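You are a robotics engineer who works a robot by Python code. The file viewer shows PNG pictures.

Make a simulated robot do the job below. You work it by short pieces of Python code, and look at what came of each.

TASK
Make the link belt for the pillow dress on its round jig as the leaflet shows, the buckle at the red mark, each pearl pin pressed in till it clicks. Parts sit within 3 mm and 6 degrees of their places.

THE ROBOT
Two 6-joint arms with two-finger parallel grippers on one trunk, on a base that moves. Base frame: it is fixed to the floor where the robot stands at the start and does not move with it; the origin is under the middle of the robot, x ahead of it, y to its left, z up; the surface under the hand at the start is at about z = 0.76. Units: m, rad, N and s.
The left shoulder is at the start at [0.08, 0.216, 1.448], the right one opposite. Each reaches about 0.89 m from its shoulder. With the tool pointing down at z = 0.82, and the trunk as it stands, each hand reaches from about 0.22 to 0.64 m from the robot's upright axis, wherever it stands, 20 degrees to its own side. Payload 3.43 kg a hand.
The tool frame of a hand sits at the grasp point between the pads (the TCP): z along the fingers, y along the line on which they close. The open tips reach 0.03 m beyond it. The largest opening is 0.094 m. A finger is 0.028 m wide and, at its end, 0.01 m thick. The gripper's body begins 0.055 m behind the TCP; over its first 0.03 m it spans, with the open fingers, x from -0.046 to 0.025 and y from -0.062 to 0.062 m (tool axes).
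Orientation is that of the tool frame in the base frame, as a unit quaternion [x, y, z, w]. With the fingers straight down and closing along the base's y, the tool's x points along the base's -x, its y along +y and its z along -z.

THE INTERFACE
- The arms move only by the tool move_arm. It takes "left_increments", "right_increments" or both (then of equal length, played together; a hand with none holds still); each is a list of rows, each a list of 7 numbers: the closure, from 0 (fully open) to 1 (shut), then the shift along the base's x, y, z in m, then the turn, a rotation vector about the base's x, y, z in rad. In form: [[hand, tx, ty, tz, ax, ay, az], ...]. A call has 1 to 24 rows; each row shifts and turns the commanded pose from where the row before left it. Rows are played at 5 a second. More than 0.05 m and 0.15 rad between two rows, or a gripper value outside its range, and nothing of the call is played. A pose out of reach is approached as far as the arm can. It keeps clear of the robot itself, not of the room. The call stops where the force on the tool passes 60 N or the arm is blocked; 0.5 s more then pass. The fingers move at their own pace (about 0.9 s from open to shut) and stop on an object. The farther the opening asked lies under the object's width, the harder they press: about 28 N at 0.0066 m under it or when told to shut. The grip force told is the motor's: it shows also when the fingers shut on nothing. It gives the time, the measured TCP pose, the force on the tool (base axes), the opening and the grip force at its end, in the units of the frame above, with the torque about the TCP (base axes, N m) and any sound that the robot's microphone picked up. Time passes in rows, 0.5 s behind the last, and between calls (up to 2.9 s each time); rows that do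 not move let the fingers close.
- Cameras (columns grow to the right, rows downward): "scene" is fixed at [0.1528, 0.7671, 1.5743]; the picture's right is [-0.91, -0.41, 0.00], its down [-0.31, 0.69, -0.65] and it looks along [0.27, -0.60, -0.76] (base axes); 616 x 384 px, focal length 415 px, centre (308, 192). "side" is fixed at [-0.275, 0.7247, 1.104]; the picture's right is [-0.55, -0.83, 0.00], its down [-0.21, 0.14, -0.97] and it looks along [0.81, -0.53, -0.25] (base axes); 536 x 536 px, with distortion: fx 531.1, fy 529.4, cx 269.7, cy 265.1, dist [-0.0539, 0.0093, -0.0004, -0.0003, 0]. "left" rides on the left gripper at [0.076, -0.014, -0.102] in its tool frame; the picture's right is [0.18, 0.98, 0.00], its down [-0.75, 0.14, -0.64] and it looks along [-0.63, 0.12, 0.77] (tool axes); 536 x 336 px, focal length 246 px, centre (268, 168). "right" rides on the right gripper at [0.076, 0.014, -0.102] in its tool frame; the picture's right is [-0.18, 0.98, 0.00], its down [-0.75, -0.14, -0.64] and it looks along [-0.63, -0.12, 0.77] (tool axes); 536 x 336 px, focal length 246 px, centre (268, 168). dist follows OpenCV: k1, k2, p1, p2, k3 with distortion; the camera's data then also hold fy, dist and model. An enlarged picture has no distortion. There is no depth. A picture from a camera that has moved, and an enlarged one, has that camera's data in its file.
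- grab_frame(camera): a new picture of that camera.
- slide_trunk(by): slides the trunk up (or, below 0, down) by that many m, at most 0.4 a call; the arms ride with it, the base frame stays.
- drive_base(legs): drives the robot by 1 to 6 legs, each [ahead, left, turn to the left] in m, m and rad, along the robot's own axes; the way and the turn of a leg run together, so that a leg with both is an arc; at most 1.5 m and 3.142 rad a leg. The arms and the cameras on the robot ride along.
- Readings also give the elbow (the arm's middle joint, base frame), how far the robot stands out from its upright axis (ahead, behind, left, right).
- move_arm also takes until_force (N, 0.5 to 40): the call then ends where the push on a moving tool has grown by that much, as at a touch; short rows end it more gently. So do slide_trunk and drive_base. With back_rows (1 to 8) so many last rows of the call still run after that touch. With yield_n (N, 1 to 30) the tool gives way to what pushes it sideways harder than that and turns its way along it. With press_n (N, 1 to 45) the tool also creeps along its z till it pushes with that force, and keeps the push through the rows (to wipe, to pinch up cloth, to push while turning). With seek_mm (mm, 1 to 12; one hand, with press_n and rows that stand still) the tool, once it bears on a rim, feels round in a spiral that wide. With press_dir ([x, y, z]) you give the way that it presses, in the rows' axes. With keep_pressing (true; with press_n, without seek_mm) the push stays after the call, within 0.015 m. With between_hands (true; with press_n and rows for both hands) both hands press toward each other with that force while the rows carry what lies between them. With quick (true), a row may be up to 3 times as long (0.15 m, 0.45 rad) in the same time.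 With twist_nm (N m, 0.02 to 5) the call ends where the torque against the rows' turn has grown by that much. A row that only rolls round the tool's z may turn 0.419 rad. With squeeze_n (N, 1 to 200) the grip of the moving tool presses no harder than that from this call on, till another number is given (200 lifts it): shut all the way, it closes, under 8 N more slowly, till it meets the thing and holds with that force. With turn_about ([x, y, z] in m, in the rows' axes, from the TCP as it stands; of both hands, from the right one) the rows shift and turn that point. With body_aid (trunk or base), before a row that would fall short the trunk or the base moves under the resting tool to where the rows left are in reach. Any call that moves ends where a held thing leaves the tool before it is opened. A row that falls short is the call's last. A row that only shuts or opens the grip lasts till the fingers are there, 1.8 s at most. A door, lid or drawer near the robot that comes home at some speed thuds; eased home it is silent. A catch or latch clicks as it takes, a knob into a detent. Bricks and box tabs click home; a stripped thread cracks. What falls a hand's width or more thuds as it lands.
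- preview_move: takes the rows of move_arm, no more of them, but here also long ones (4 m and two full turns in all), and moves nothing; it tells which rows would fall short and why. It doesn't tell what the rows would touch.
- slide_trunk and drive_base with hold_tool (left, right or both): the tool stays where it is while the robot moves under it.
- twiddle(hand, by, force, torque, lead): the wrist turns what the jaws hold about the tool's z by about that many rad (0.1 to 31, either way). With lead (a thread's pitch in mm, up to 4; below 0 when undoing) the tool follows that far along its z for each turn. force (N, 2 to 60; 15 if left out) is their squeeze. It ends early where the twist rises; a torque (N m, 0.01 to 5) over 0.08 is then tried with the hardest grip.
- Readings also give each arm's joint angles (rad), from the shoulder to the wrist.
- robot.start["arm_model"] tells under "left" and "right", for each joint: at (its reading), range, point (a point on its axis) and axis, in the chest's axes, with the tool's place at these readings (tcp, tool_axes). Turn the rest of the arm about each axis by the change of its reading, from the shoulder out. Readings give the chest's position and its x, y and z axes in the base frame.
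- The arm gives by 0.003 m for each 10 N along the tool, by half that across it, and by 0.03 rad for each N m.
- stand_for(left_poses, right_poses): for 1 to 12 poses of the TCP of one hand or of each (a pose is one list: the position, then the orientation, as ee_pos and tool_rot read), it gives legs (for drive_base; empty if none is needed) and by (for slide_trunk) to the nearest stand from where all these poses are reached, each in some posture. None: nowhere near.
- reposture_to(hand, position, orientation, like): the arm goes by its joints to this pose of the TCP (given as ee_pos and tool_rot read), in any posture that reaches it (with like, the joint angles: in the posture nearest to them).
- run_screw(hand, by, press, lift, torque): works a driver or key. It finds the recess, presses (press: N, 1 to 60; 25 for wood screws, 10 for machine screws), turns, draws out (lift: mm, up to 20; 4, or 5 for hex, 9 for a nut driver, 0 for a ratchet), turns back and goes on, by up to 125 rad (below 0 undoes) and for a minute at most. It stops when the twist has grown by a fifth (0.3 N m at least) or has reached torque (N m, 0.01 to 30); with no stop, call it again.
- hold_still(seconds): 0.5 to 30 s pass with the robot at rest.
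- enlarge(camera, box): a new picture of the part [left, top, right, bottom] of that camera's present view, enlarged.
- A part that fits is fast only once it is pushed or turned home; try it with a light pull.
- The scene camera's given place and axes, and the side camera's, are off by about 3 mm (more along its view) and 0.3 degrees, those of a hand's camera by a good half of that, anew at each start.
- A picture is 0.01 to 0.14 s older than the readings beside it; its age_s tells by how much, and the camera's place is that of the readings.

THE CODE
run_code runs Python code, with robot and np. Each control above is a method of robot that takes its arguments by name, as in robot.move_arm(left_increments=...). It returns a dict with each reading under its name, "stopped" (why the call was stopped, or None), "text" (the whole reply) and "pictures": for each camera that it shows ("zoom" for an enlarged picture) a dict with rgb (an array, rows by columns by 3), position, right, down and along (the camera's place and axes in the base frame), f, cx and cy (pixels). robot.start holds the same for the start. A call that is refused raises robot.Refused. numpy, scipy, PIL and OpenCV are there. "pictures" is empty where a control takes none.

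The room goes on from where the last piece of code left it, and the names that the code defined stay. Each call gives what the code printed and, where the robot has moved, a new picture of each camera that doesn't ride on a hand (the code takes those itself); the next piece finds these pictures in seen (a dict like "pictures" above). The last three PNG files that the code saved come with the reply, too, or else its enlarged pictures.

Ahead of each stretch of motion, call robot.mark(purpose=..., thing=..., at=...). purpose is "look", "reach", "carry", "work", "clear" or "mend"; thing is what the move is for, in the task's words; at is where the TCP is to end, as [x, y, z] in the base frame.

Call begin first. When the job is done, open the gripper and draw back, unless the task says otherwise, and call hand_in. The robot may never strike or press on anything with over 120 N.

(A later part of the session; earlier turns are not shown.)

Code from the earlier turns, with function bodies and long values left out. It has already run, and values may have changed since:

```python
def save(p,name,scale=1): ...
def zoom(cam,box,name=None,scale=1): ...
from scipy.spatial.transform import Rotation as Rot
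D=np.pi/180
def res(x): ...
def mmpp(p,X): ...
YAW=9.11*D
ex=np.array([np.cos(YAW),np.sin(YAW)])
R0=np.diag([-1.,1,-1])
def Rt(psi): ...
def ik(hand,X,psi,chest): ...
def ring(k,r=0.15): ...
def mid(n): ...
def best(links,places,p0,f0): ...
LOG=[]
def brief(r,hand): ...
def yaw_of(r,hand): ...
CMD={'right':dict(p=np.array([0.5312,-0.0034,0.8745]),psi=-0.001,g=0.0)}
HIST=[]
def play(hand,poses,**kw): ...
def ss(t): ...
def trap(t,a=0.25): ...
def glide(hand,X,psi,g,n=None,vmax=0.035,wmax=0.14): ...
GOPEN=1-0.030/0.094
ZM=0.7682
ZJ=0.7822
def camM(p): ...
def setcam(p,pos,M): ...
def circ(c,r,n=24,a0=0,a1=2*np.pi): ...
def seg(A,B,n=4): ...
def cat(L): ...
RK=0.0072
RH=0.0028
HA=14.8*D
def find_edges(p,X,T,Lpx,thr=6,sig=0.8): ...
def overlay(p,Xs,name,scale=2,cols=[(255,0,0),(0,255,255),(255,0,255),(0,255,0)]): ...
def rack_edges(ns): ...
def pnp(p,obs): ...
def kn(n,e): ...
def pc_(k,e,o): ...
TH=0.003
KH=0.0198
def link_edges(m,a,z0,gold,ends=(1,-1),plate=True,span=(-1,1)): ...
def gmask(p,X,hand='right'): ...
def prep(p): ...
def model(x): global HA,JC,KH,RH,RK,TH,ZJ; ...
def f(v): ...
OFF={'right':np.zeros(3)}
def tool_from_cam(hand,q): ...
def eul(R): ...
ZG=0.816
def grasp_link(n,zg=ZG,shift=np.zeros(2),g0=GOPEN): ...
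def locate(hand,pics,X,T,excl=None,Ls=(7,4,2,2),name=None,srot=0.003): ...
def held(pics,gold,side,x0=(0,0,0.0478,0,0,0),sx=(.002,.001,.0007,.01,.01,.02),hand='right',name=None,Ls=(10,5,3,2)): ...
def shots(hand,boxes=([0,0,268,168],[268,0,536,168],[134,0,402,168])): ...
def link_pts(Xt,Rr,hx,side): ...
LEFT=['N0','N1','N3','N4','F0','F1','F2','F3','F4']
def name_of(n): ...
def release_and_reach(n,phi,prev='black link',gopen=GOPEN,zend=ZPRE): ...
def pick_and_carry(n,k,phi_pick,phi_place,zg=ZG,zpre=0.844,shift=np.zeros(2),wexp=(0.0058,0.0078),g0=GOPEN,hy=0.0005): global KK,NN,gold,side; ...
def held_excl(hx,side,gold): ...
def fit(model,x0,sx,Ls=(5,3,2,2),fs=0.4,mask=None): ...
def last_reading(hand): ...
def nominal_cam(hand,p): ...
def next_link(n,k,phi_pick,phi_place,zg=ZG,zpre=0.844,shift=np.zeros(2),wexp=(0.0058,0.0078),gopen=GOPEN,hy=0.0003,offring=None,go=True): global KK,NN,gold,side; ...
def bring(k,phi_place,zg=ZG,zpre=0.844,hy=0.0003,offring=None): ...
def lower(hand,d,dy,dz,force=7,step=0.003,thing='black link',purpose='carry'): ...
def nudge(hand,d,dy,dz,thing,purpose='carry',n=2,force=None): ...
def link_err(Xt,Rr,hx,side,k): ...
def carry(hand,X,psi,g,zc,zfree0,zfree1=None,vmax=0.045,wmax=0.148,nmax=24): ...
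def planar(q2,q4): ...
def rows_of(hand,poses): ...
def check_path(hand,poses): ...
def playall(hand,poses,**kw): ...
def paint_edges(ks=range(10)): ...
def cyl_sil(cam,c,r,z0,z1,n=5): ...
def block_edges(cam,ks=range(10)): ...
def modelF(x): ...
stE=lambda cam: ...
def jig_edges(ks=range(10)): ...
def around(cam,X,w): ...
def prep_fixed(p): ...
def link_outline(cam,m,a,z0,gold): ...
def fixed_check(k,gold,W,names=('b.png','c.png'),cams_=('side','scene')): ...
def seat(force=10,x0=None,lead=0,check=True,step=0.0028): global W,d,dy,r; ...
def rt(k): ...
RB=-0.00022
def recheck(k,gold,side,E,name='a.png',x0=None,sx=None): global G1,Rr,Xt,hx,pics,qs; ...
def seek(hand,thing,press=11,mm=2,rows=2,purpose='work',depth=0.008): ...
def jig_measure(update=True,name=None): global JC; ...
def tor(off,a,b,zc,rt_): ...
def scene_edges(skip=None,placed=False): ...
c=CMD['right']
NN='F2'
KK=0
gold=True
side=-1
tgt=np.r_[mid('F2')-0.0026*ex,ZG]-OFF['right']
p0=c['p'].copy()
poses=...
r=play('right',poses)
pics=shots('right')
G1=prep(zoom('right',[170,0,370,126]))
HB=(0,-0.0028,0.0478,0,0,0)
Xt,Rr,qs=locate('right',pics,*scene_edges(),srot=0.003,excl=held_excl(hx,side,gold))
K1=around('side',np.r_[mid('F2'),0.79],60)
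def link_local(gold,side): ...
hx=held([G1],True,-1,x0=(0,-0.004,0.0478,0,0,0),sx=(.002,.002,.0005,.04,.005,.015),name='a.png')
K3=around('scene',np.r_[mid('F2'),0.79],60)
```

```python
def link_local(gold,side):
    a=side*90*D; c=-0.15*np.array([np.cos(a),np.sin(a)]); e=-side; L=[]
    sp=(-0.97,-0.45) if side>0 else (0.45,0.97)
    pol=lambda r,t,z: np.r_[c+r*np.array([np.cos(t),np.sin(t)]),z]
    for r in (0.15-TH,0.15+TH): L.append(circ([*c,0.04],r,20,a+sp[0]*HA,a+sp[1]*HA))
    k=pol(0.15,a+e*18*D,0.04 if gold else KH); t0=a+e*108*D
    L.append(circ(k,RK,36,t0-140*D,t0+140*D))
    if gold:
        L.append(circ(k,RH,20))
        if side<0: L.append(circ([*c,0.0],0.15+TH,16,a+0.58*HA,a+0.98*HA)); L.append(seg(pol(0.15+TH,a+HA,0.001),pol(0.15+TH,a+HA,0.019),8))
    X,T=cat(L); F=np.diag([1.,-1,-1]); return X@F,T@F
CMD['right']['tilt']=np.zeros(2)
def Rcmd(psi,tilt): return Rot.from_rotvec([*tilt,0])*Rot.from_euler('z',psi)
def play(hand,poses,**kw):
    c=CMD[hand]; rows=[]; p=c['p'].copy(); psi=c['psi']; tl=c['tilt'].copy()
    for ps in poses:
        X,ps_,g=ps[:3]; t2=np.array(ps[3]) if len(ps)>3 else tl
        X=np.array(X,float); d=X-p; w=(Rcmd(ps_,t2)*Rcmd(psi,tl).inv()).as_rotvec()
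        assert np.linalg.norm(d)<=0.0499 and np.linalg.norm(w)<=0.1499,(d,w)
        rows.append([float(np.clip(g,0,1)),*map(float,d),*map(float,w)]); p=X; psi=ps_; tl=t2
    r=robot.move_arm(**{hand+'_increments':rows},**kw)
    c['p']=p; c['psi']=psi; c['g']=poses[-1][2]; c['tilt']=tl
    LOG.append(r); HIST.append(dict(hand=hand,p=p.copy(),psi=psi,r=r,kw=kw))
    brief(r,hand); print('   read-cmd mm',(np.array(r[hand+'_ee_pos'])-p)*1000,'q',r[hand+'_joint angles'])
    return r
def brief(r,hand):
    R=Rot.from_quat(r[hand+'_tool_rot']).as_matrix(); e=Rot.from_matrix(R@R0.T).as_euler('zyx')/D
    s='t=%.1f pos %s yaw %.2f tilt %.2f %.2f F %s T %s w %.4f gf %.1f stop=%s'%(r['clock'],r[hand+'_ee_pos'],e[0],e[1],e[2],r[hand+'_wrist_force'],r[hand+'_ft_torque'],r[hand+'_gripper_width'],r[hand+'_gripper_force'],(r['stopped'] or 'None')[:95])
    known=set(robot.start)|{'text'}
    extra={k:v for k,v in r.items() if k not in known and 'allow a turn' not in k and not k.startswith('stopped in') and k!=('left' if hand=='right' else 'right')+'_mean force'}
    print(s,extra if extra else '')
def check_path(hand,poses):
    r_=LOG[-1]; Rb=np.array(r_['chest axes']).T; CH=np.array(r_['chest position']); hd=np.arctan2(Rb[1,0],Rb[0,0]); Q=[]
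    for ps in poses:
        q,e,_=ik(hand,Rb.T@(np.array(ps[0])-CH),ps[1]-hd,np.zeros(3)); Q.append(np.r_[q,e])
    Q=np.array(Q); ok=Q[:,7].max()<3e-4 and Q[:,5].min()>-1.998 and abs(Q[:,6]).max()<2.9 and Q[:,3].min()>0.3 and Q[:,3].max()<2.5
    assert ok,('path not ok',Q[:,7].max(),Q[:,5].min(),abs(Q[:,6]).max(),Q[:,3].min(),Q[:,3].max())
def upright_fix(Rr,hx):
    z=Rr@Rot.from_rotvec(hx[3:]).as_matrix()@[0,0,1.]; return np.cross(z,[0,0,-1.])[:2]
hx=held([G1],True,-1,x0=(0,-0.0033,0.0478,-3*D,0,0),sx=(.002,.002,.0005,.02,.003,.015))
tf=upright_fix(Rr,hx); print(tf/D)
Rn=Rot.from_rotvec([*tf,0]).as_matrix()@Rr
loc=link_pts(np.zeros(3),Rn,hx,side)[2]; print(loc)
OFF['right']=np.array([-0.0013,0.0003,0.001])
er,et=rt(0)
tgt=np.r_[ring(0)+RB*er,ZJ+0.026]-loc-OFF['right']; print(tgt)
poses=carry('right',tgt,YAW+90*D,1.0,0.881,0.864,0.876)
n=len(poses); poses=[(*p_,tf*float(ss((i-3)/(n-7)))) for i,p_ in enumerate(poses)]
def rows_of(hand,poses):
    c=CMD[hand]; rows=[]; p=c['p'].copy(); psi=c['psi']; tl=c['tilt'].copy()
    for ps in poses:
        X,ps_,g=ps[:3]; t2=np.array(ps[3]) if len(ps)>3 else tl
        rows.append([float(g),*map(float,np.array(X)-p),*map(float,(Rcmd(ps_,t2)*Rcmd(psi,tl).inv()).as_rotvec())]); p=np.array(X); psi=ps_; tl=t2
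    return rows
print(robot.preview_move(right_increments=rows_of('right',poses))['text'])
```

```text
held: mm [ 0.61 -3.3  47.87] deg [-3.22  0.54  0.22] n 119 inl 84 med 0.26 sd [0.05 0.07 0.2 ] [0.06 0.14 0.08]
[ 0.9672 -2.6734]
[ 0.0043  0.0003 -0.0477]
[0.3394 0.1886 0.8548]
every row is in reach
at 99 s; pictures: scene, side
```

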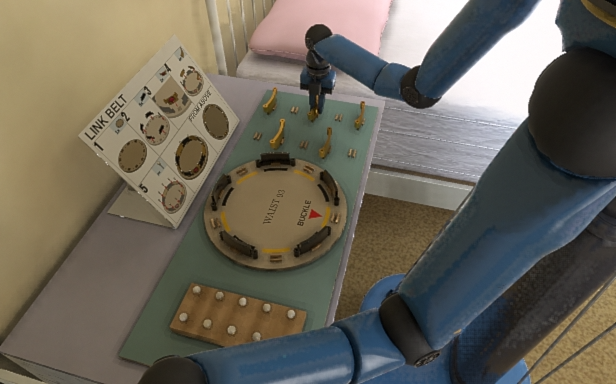

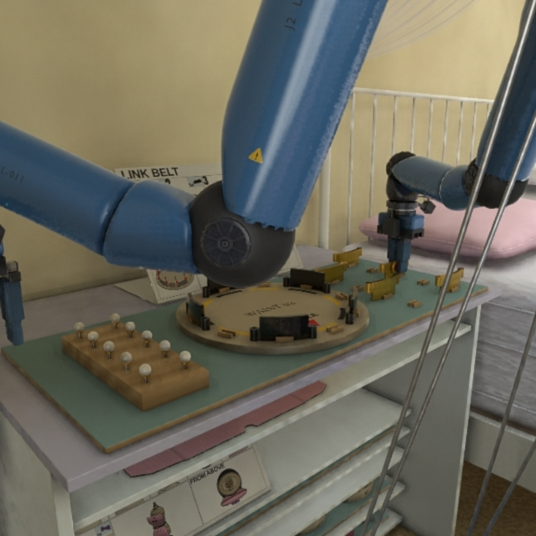

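```python
hx[4]=0; tf=upright_fix(Rr,hx); Rn=Rot.from_rotvec([*tf,0]).as_matrix()@Rr; loc=link_pts(np.zeros(3),Rn,hx,side)[2]
tgt=np.r_[ring(0)+RB*er,ZJ+0.026]-loc-OFF['right']
poses=carry('right',tgt,YAW+90*D,1.0,0.881,0.864,0.876)
n=len(poses); poses=[(*p_,tf*float(ss((i-3)/(n-7)))) for i,p_ in enumerate(poses)]
robot.mark(purpose='carry',thing='buckle',at=[*map(float,tgt[:2]),0.829])
r=playall('right',poses)
def recheck(k,gold,side,E,name='a.png',x0=None):
    global pics,G1,Xt,Rr,qs,hx
    pics=shots('right'); G1=prep(zoom('right',[170,0,370,126])); pics.append(G1)
    if x0 is None:
        hx=held([G1],gold,side,x0=(0,-0.00022-0.00033*side,0.0478,0,0,0),sx=(.002,.0001,.0003,.001,.001,.003))
    else: hx=held([G1],gold,side,x0=x0,sx=(.002,.001,.0005,.02,.002,.015))
    Xt,Rr,qs=locate('right',pics,*E,srot=0.003,excl=held_excl(hx,side,gold))
    if name:
        X,T=link_local(gold,side); piv=np.array([0,0,-0.03]); X=((X-piv)@Rot.from_rotvec(hx[3:]).as_matrix().T+piv+hx[:3])@Rr.T+Xt
        overlay(qs[-1],[E[0],X],name)
    print('lean fix deg',np.round(upright_fix(Rr,hx)/D,2))
    return link_err(Xt,Rr,hx,side,k)
HB=hx.copy()
d,dy,W=recheck(KK,gold,side,scene_edges(),x0=HB)
xf,df=fixed_check(KK,gold,W)
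```

```text
t=102.8 pos [0.3395, 0.1901, 0.8554] yaw 99.01 tilt -2.92 0.07 F [0.3, 1.5, -0.3] T [0.0, -0.01, -0.02] w 0.0142 gf 28.2 stop=None 
   read-cmd mm [0.1246 1.3477 0.5932] q [-0.592, -0.141, 0.0, 2.026, -0.035, -1.845, -0.993]
held: mm [ 0.51 -3.27 47.68] deg [-3.19  0.07  0.17] n 118 inl 83 med 0.32 sd [0.05 0.06 0.2 ] [0.06 0.11 0.08]
locate: tcp [0.3386 0.1895 0.8554] off mm [-0.81  0.76  0.63] dyaw -0.02 tilt -2.95 0.15 n 277 inl 192 med 0.29 sd [0.29 0.26 0.3 ]
lean fix deg [ 0.42 -0.19]
err mm (radial,tang) near [-0.09 -0.13] far [-0.51 -0.12] mid [-0.3  -0.16] ; turn needed 0.26 deg; bottom z [0.8082 0.8076 0.8079]
fixed cams: radial -0.51 tang -0.27 z 0.8086 yaw -0.03 161 116 0.33 [0.04 0.05 0.03 0.64]
at 103 s; pictures: scene, side, a.png, b.png, c.png
```

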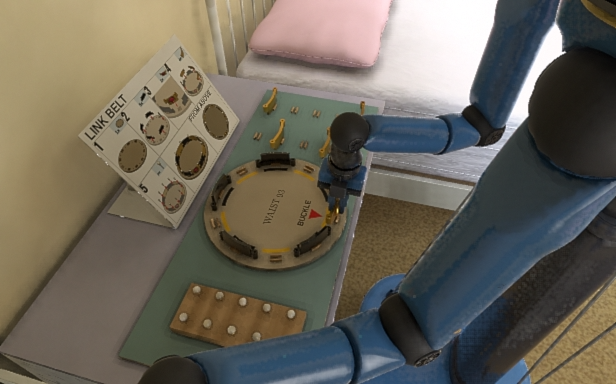

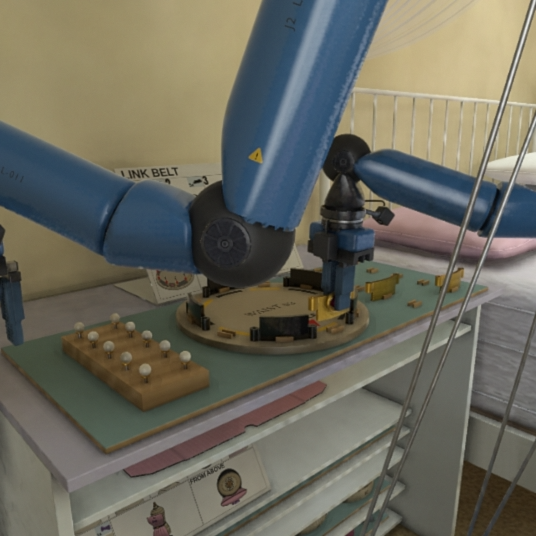

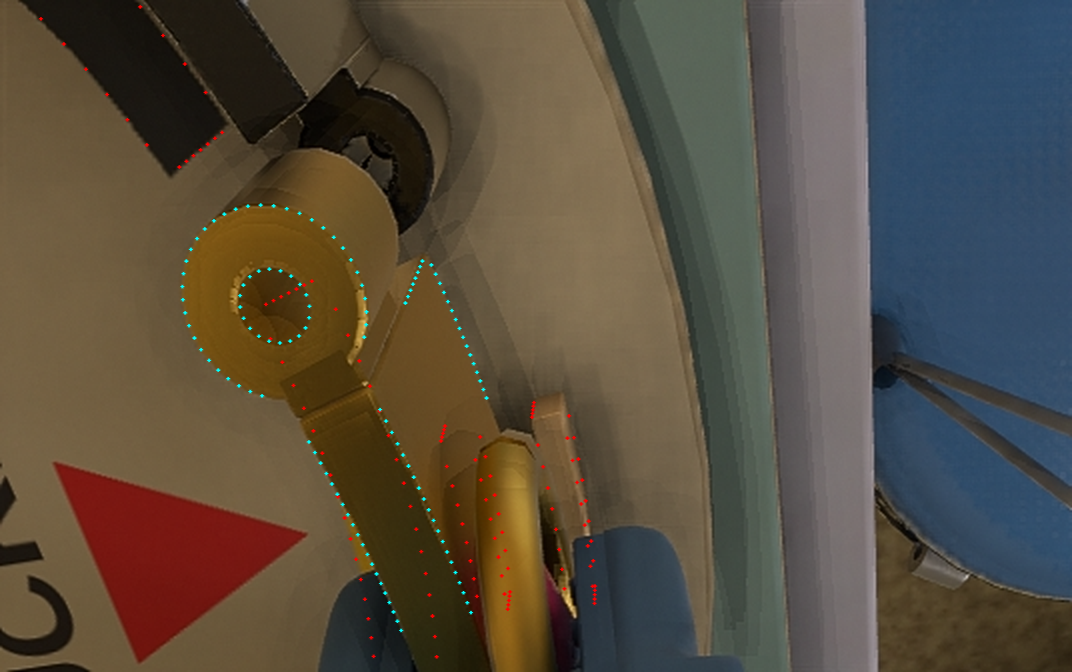

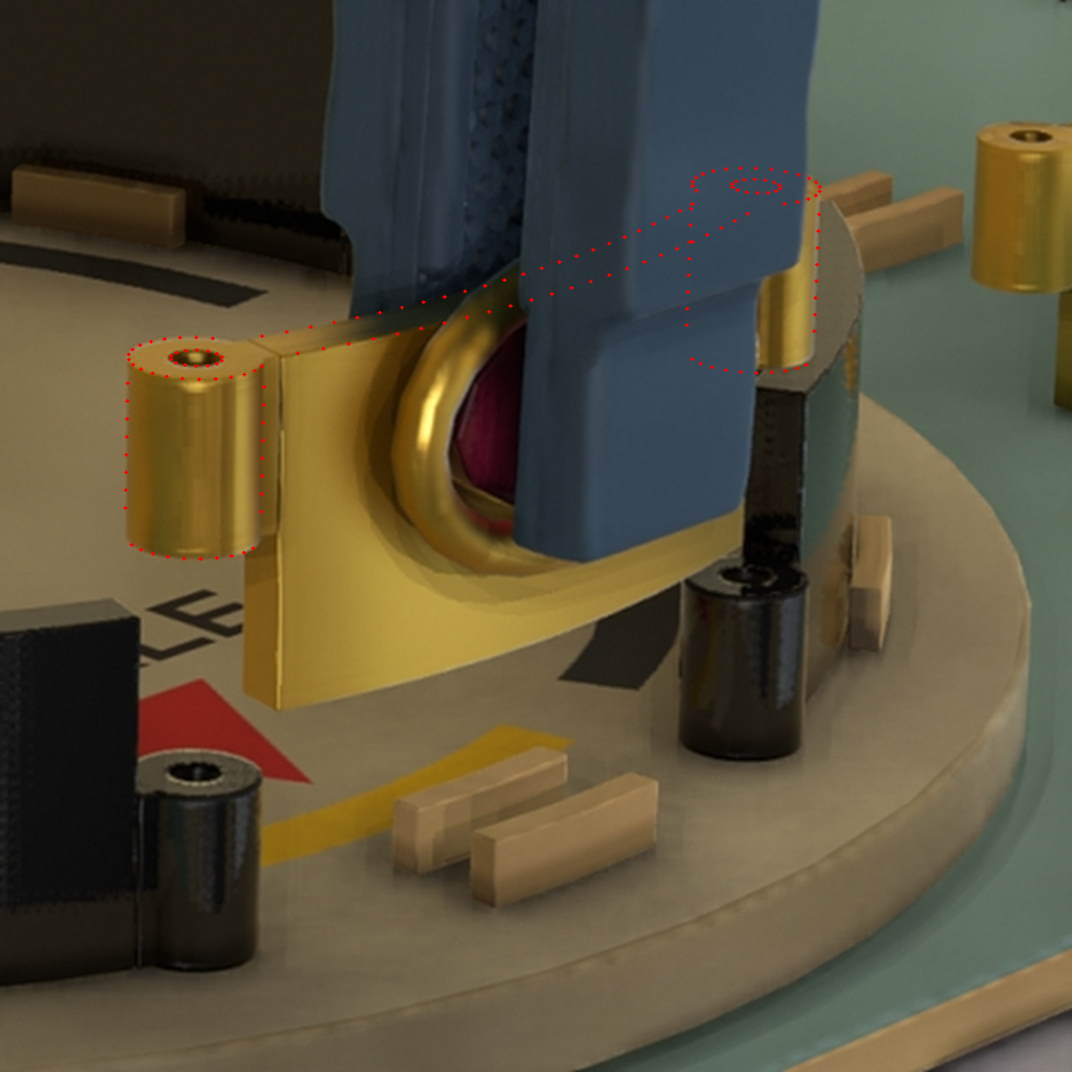

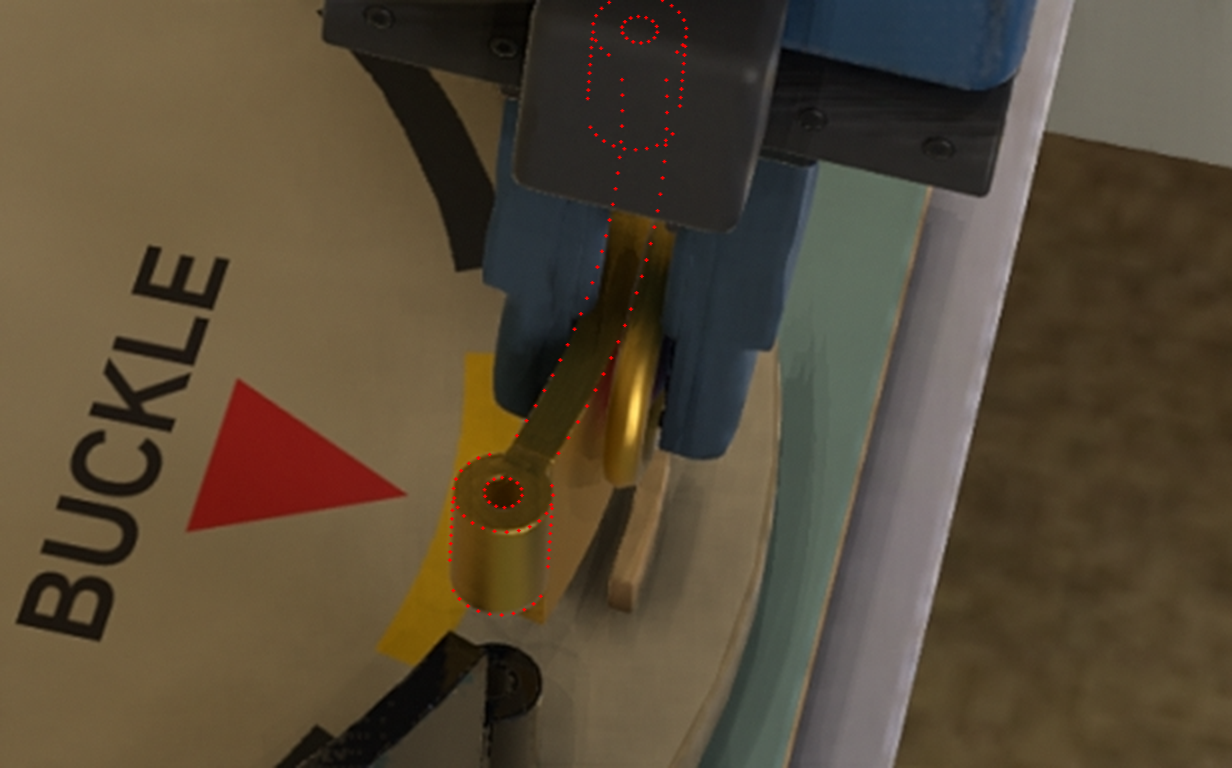

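```python
def down_to(zb,d,dy,force=6,step=0.004,x0=None,tilt=None):
    global r
    OFF['right']=Xt-CMD['right']['p']; c=CMD['right']; p0=c['p'].copy(); dz=W[2,2]-zb
    n=int(np.ceil(dz/step))+1; w=np.array([0.4]+[1]*(n-2)+[0.5]); zs=np.cumsum(w)/w.sum()
    robot.mark(purpose='carry',thing=name_of(NN),at=list(map(float,p0+np.r_[d,-dz])))
    r=play('right',[(p0+np.r_[d,-dz*a],c['psi']+dy,c['g'],c['tilt'] if tilt is None else tilt) for a in zs],until_force=force)
    if r['stopped']: c['p'][2]=r['right_ee_pos'][2]-0.0003
    return recheck(KK,gold,side,scene_edges(),x0=x0)
W[:,2]=0.8085
d,dy,W=down_to(0.7922,0.0003*er+0.0004*et,0,x0=HB)
xf,df=fixed_check(KK,gold,W)
```

```text
t=104.3 pos [0.3394, 0.1892, 0.8379] yaw 99.01 tilt -2.92 0.07 F [-0.3, 0.6, -0.2] T [0.0, -0.01, 0.0] w 0.0141 gf 28.0 stop=None 
   read-cmd mm [ 0.2571  0.8904 -0.6068] q [-0.592, -0.15, 0.0, 1.981, -0.035, -1.791, -0.991]
held: mm [ 0.57 -3.26 47.33] deg [-3.21  0.05  0.16] n 109 inl 75 med 0.28 sd [0.05 0.06 0.2 ] [0.06 0.1  0.08]
locate: tcp [0.3384 0.1892 0.8402] off mm [-0.7   0.93  1.71] dyaw -0.03 tilt -2.66 0.19 n 282 inl 213 med 0.26 sd [0.21 0.23 0.26]
lean fix deg [ 0.36 -0.5 ]
err mm (radial,tang) near [0.35 0.09] far [-0.06  0.09] mid [0.14 0.06] ; turn needed 0.25 deg; bottom z [0.7932 0.7928 0.7931]
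fixed cams: radial -0.44 tang -0.43 z 0.7919 yaw -0.05 139 95 0.27 [0.04 0.05 0.03 0.61]
at 104 s; pictures: scene, side, a.png, b.png, c.png
```

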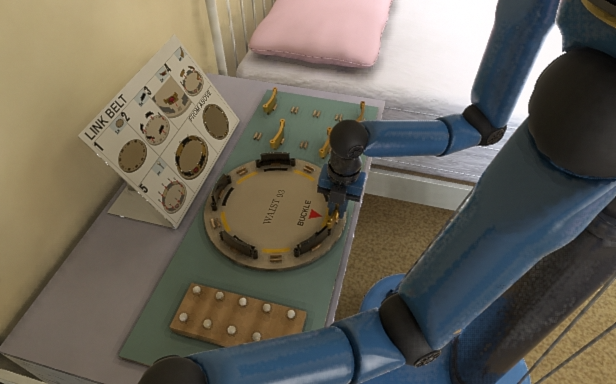

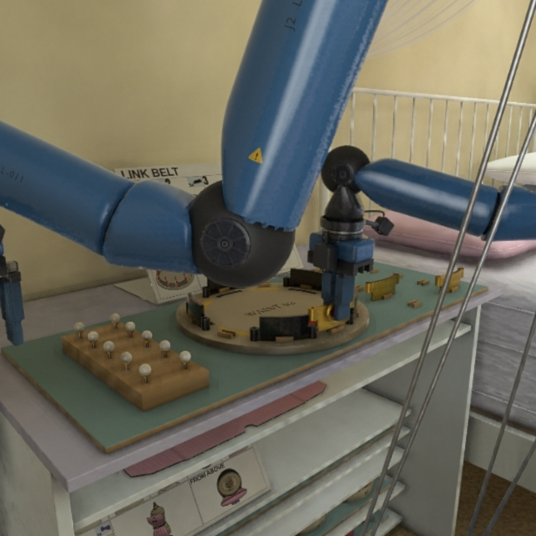

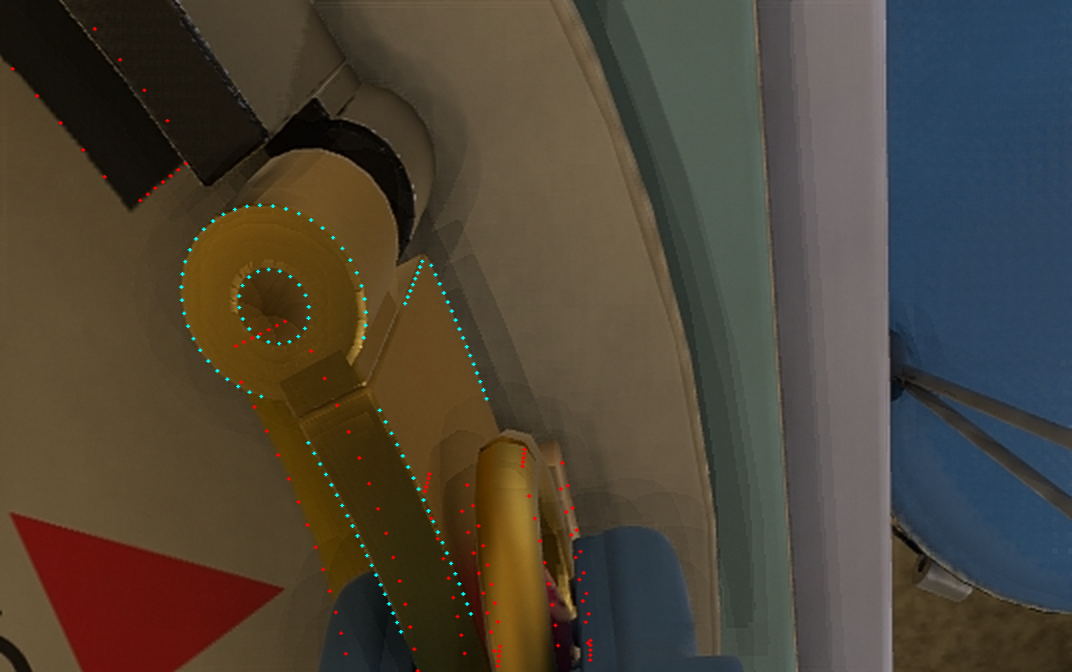

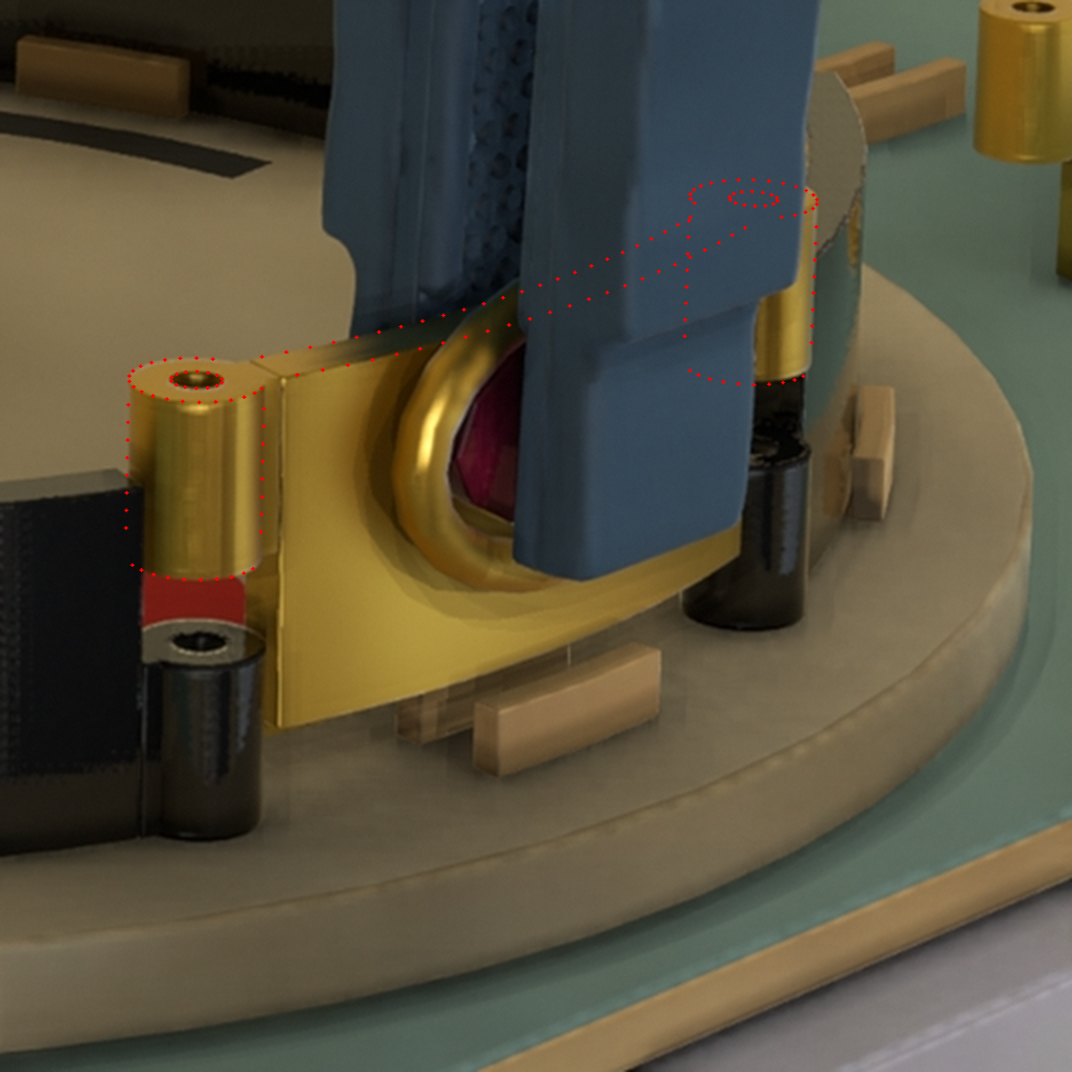

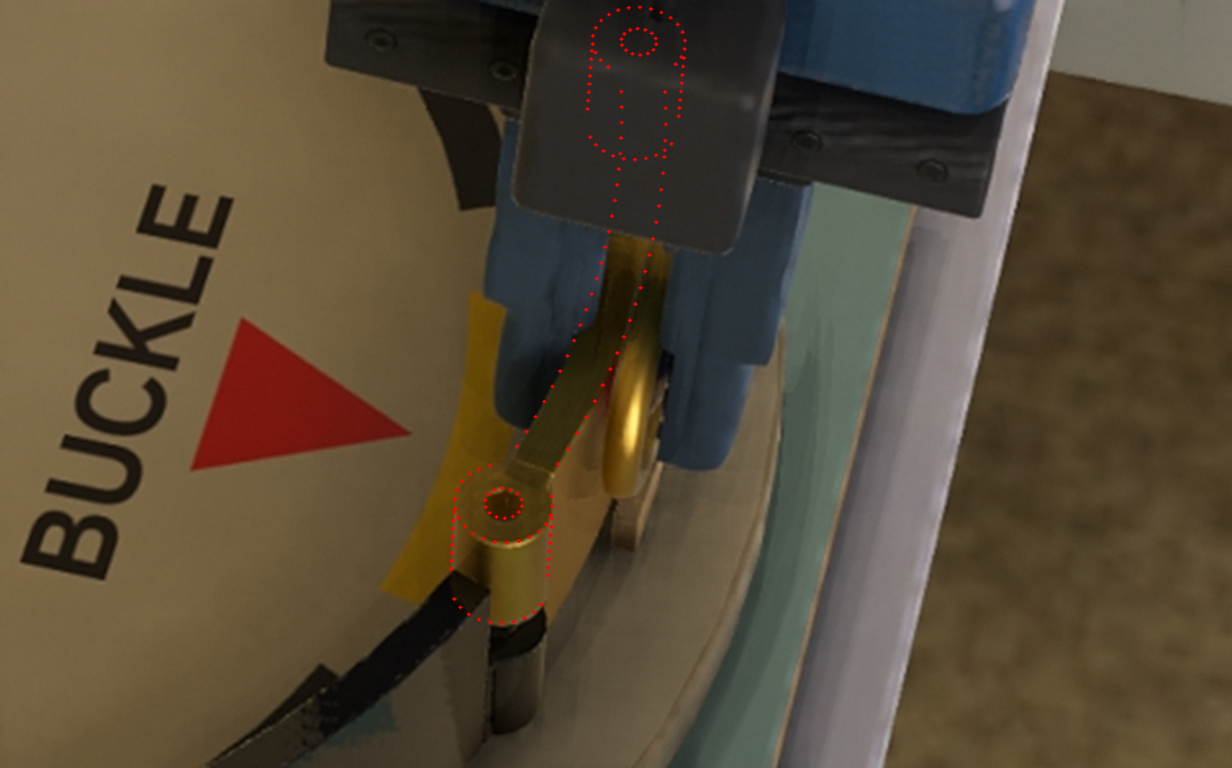

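```python
def seat2(d_late,dz,d_early=np.zeros(2),dy=0,force=7,step=0.0022,x0=None):
    global r
    OFF['right']=Xt-CMD['right']['p']; c=CMD['right']; p0=c['p'].copy()
    n=int(np.ceil(dz/step))+1; w=np.array([0.4]+[1]*(n-2)+[0.5]); zs=np.cumsum(w)/w.sum()
    robot.mark(purpose='carry',thing=name_of(NN),at=list(map(float,p0+np.r_[d_late+d_early,-dz])))
    r=play('right',[(p0+np.r_[d_early+d_late*float(np.clip((a-0.45)/0.3,0,1)),-dz*a],c['psi']+dy,c['g']) for a in zs],until_force=force)
    if r['stopped']: c['p'][2]=r['right_ee_pos'][2]-0.0003
    return recheck(KK,gold,side,scene_edges(),x0=x0)
d,dy,W=seat2(0.0005*et,0.7919-ZJ+0.0007,x0=HB)
xf,df=fixed_check(KK,gold,W)
```

```text
t=105.7 pos [0.341, 0.19, 0.837] yaw 99.01 tilt -3.16 0.17 F [-0.2, 0.3, 1.4] T [0.02, 0.01, 0.01] w 0.0141 gf 27.9 stop=stopped in row 5 (right hand): the force on the tool changed by as much as was asked; the comma 
   read-cmd mm [1.7775 2.184  8.9448] q [-0.592, -0.152, 0.0, 1.977, -0.035, -1.782, -0.99]
held: mm [ 0.6  -3.29 47.4 ] deg [-3.15  0.12  0.16] n 111 inl 71 med 0.34 sd [0.05 0.07 0.21] [0.07 0.11 0.08]
locate: tcp [0.3388 0.1897 0.8382] off mm [-0.41  1.9   1.53] dyaw -0.04 tilt -2.88 0.33 n 264 inl 204 med 0.27 sd [0.21 0.24 0.25]
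lean fix deg [ 0.28 -0.21]
err mm (radial,tang) near [-0.34 -0.34] far [-0.77 -0.33] mid [-0.56 -0.37] ; turn needed 0.26 deg; bottom z [0.7912 0.7908 0.791 ]
fixed cams: radial -0.95 tang -0.67 z 0.7900 yaw 0.00 141 105 0.27 [0.04 0.06 0.03 0.6 ]
at 106 s; pictures: scene, side, a.png, b.png, c.png
```

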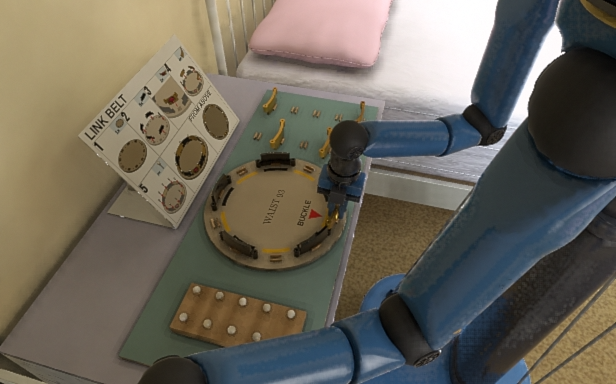

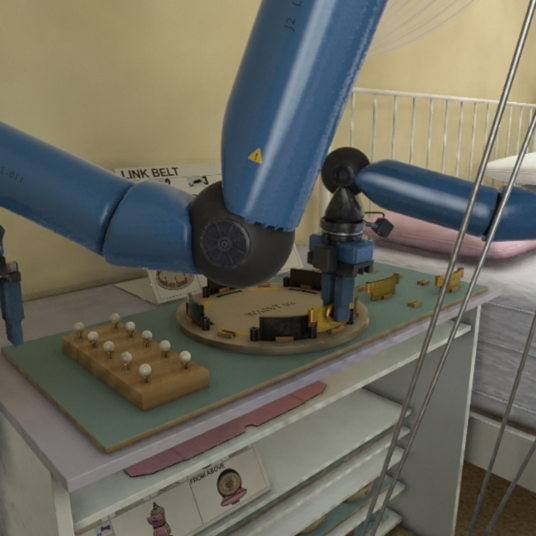

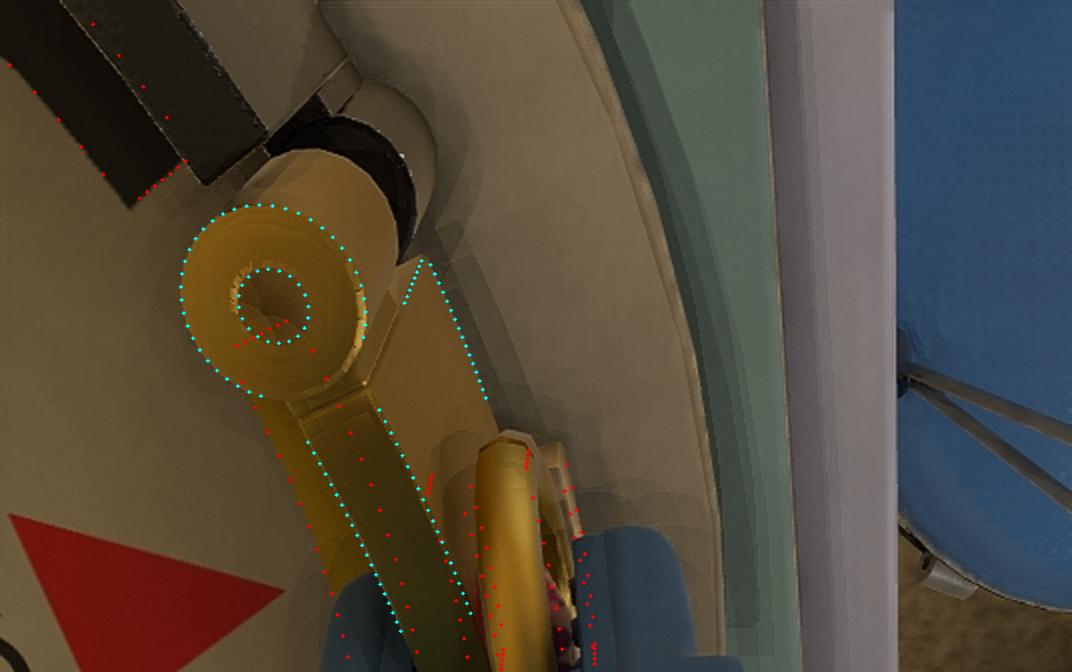

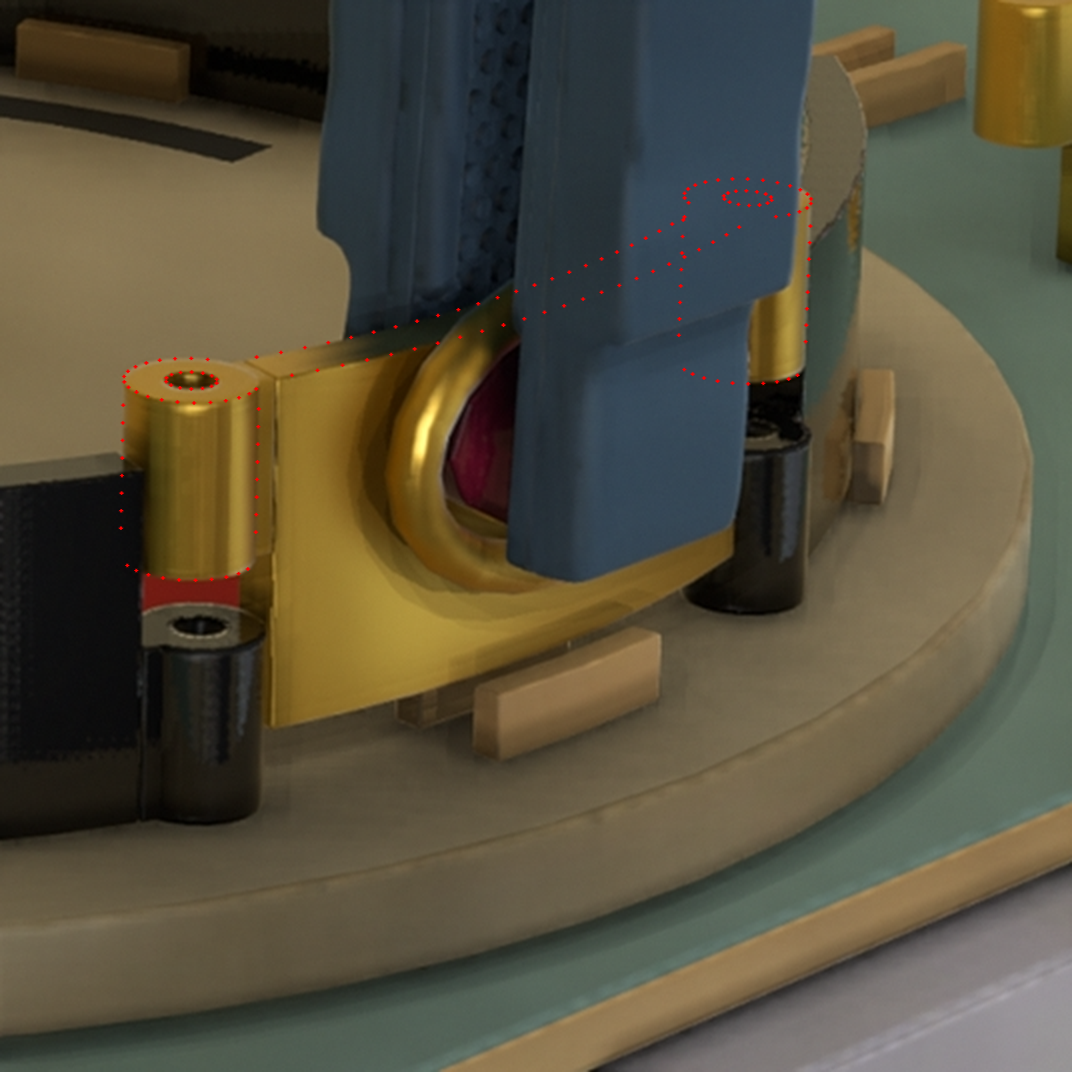

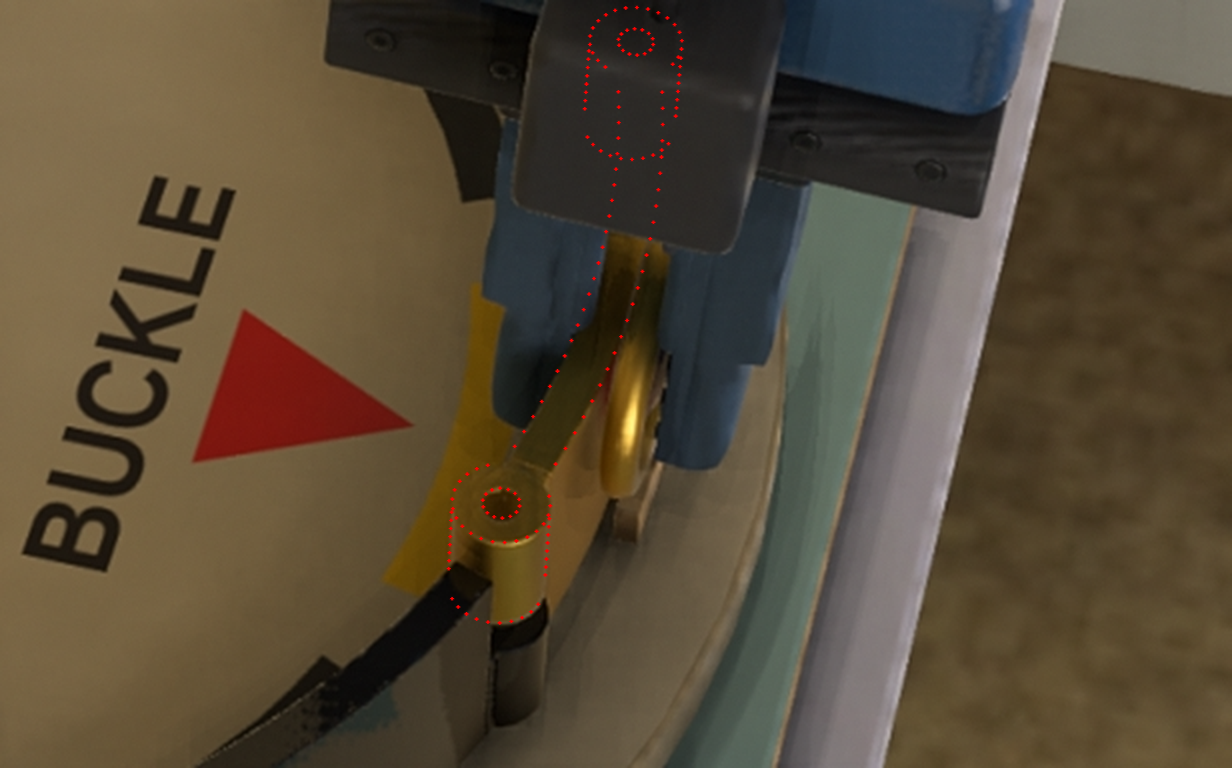

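```python
def enter(steps,thing,force=7,hand='right',purpose='carry'):
    """steps: list of (xy shift cumulative, dz cumulative)"""
    global r
    c=CMD[hand]; p0=c['p'].copy()
    robot.mark(purpose=purpose,thing=thing,at=list(map(float,p0+np.r_[steps[-1][0],-steps[-1][1]])))
    r=play(hand,[(p0+np.r_[s_,-z_],c['psi'],c['g']) for s_,z_ in steps],until_force=force)
    if r['stopped']: c['p'][2]=r[hand+'_ee_pos'][2]-0.0003
    return r
OFF['right']=Xt-CMD['right']['p']
s1=0.0005*er+0.0003*et
enter([(s1,-0.0005),(s1,0.0002),(s1,0.0009),(s1,0.0016),(s1,0.0025),(s1,0.0045),(s1,0.0068),(s1,0.0085)],'buckle')
d,dy,W=recheck(KK,gold,side,scene_edges(),x0=HB)
xf,df=fixed_check(KK,gold,W)
```

```text
t=107.6 pos [0.3404, 0.1903, 0.8372] yaw 99.01 tilt -3.16 0.17 F [-1.0, 0.9, 1.1] T [0.01, -0.01, 0.01] w 0.0141 gf 27.6 stop=stopped in row 7 (right hand): the force on the tool changed by as much as was asked; the comma 
   read-cmd mm [1.6234 2.8598 9.    ] q [-0.593, -0.154, 0.0, 1.979, -0.035, -1.784, -0.988]
held: mm [ 0.65 -3.22 47.23] deg [-3.09  0.06  0.1 ] n 107 inl 68 med 0.33 sd [0.05 0.07 0.21] [0.06 0.11 0.08]
locate: tcp [0.3387 0.19   0.8343] off mm [-0.06  2.55 -2.58] dyaw 0.00 tilt -3.42 0.68 n 244 inl 185 med 0.20 sd [0.19 0.23 0.25]
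lean fix deg [-0.14  0.37]
err mm (radial,tang) near [-0.81 -0.82] far [-1.08 -0.82] mid [-0.95 -0.84] ; turn needed 0.17 deg; bottom z [0.7873 0.7874 0.7873]
fixed cams: radial -1.05 tang 1.41 z 0.7867 yaw 0.62 105 63 0.49 [0.04 0.08 0.05 0.83]
at 108 s; pictures: scene, side, a.png, b.png, c.png
```

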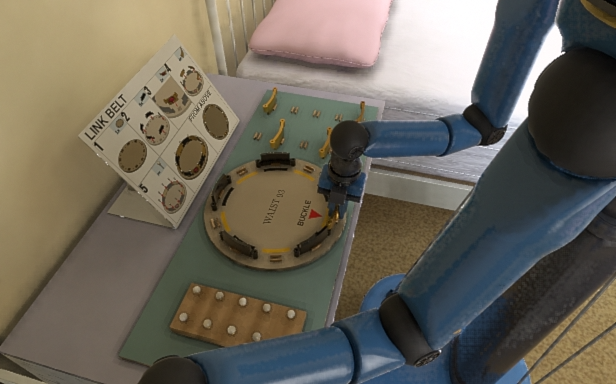

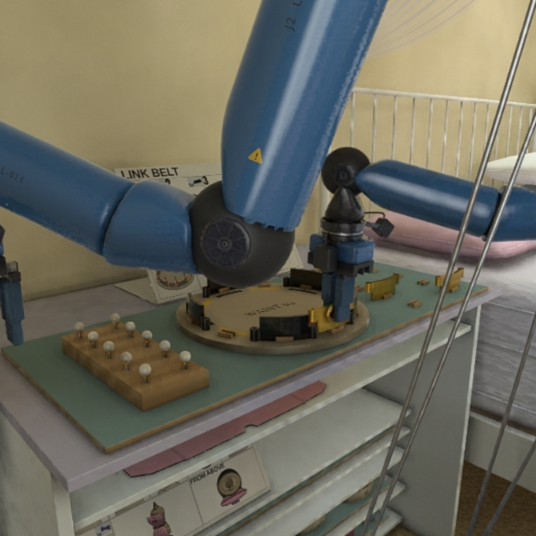

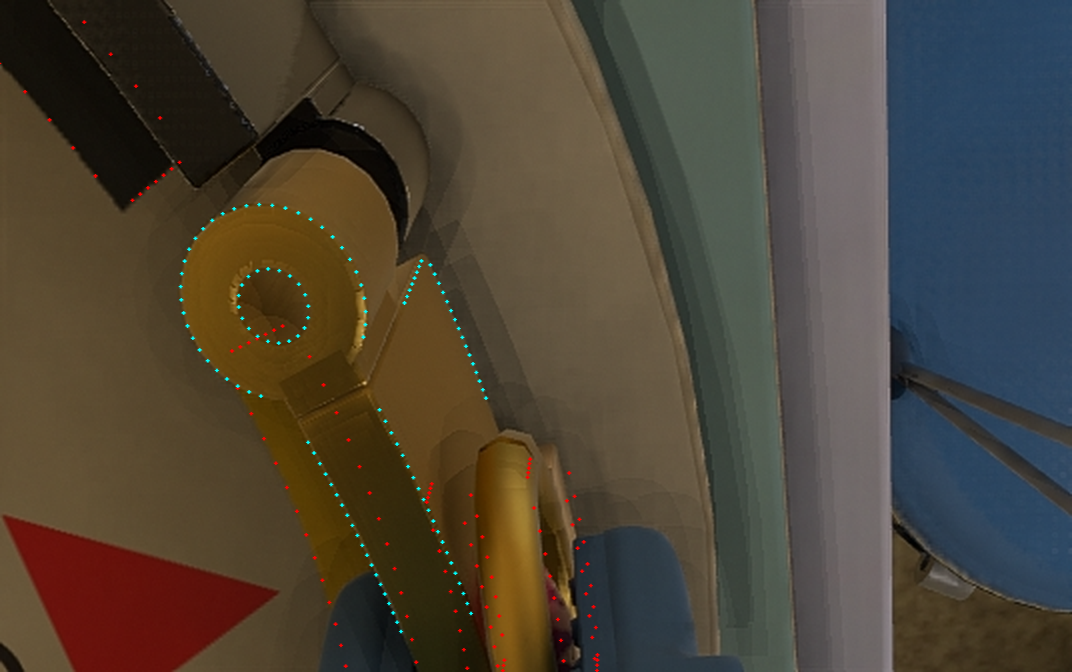

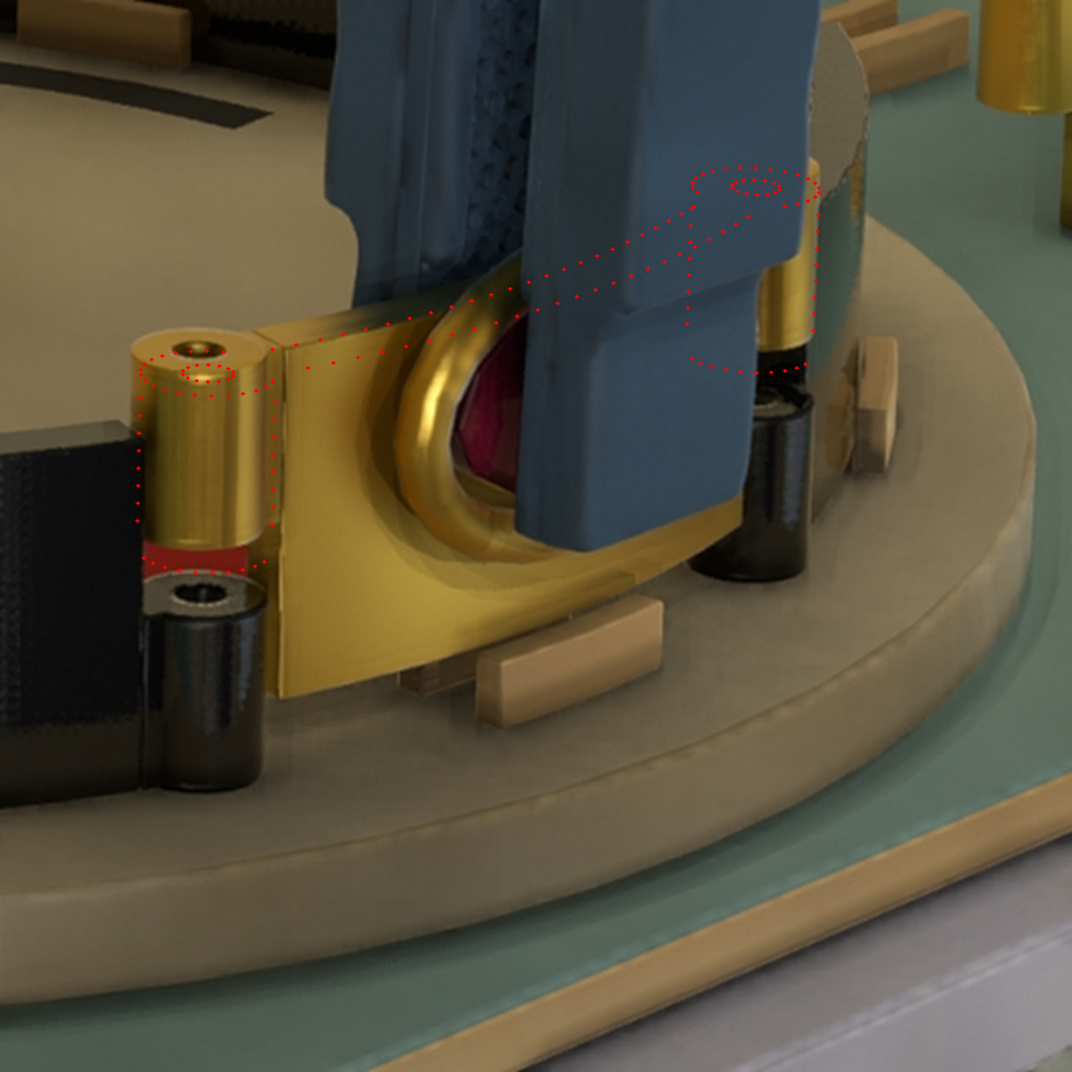

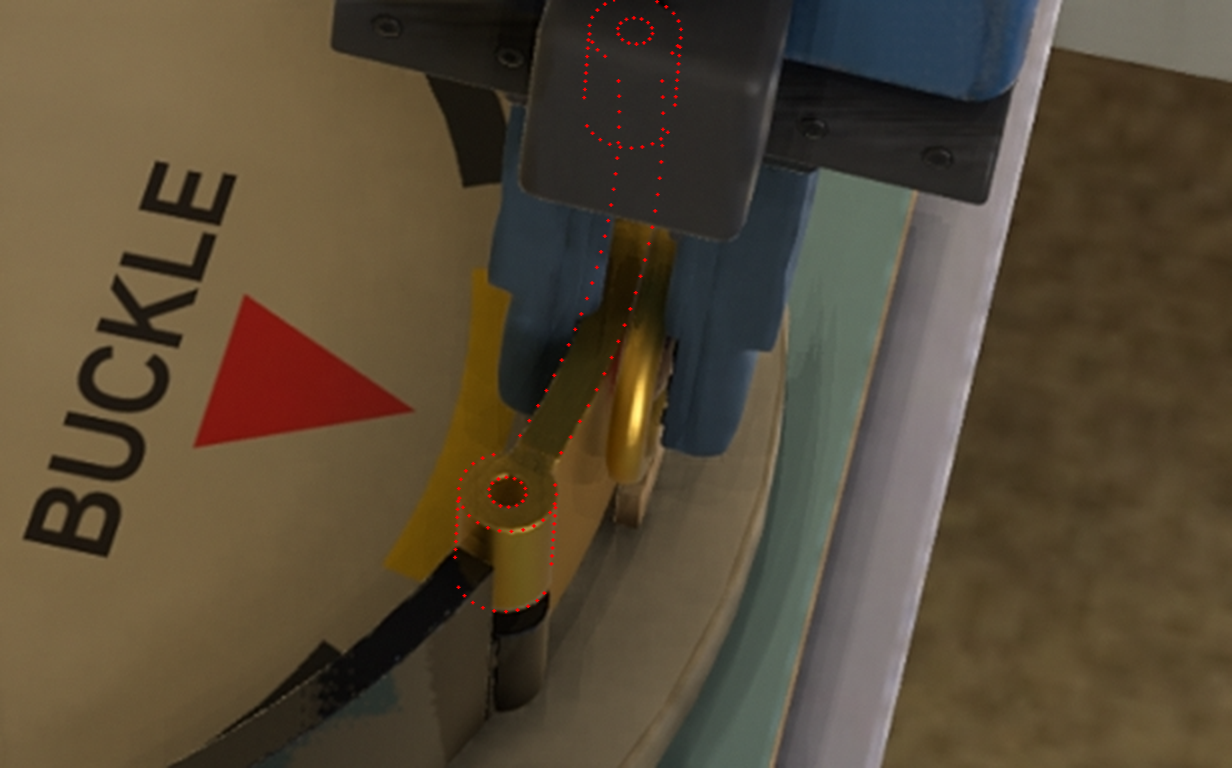

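```python
OFF['right']=np.array([-0.0008,0.0015,0.0005]); 
W0=np.array([[*ring(0.5),0.79],[*ring(-0.5),0.79],[*ring(0),0.79]])
xf,df=fixed_check(KK,gold,W0)
Xt,Rr,qs=locate('right',pics,*scene_edges(),srot=0.002,excl=held_excl(hx,side,gold),Ls=(9,6,4,2,2)); d,dy,W=link_err(Xt,Rr,hx,side,KK)
V=around('side',np.r_[ring(0),0.79],36); save(V,'a.png',2)
```

```text
fixed cams: radial -0.13 tang -0.57 z 0.7899 yaw -0.02 136 98 0.32 [0.04 0.06 0.03 0.61]
locate: tcp [0.3387 0.19   0.8345] off mm [-0.11  2.57 -2.44] dyaw -0.01 tilt -3.42 0.62 n 245 inl 189 med 0.20 sd [0.17 0.25 0.26]
err mm (radial,tang) near [-0.75 -0.8 ] far [-1.04 -0.8 ] mid [-0.9  -0.82] ; turn needed 0.17 deg; bottom z [0.7875 0.7875 0.7875]
at 108 s; pictures: b.png, c.png, a.png
```

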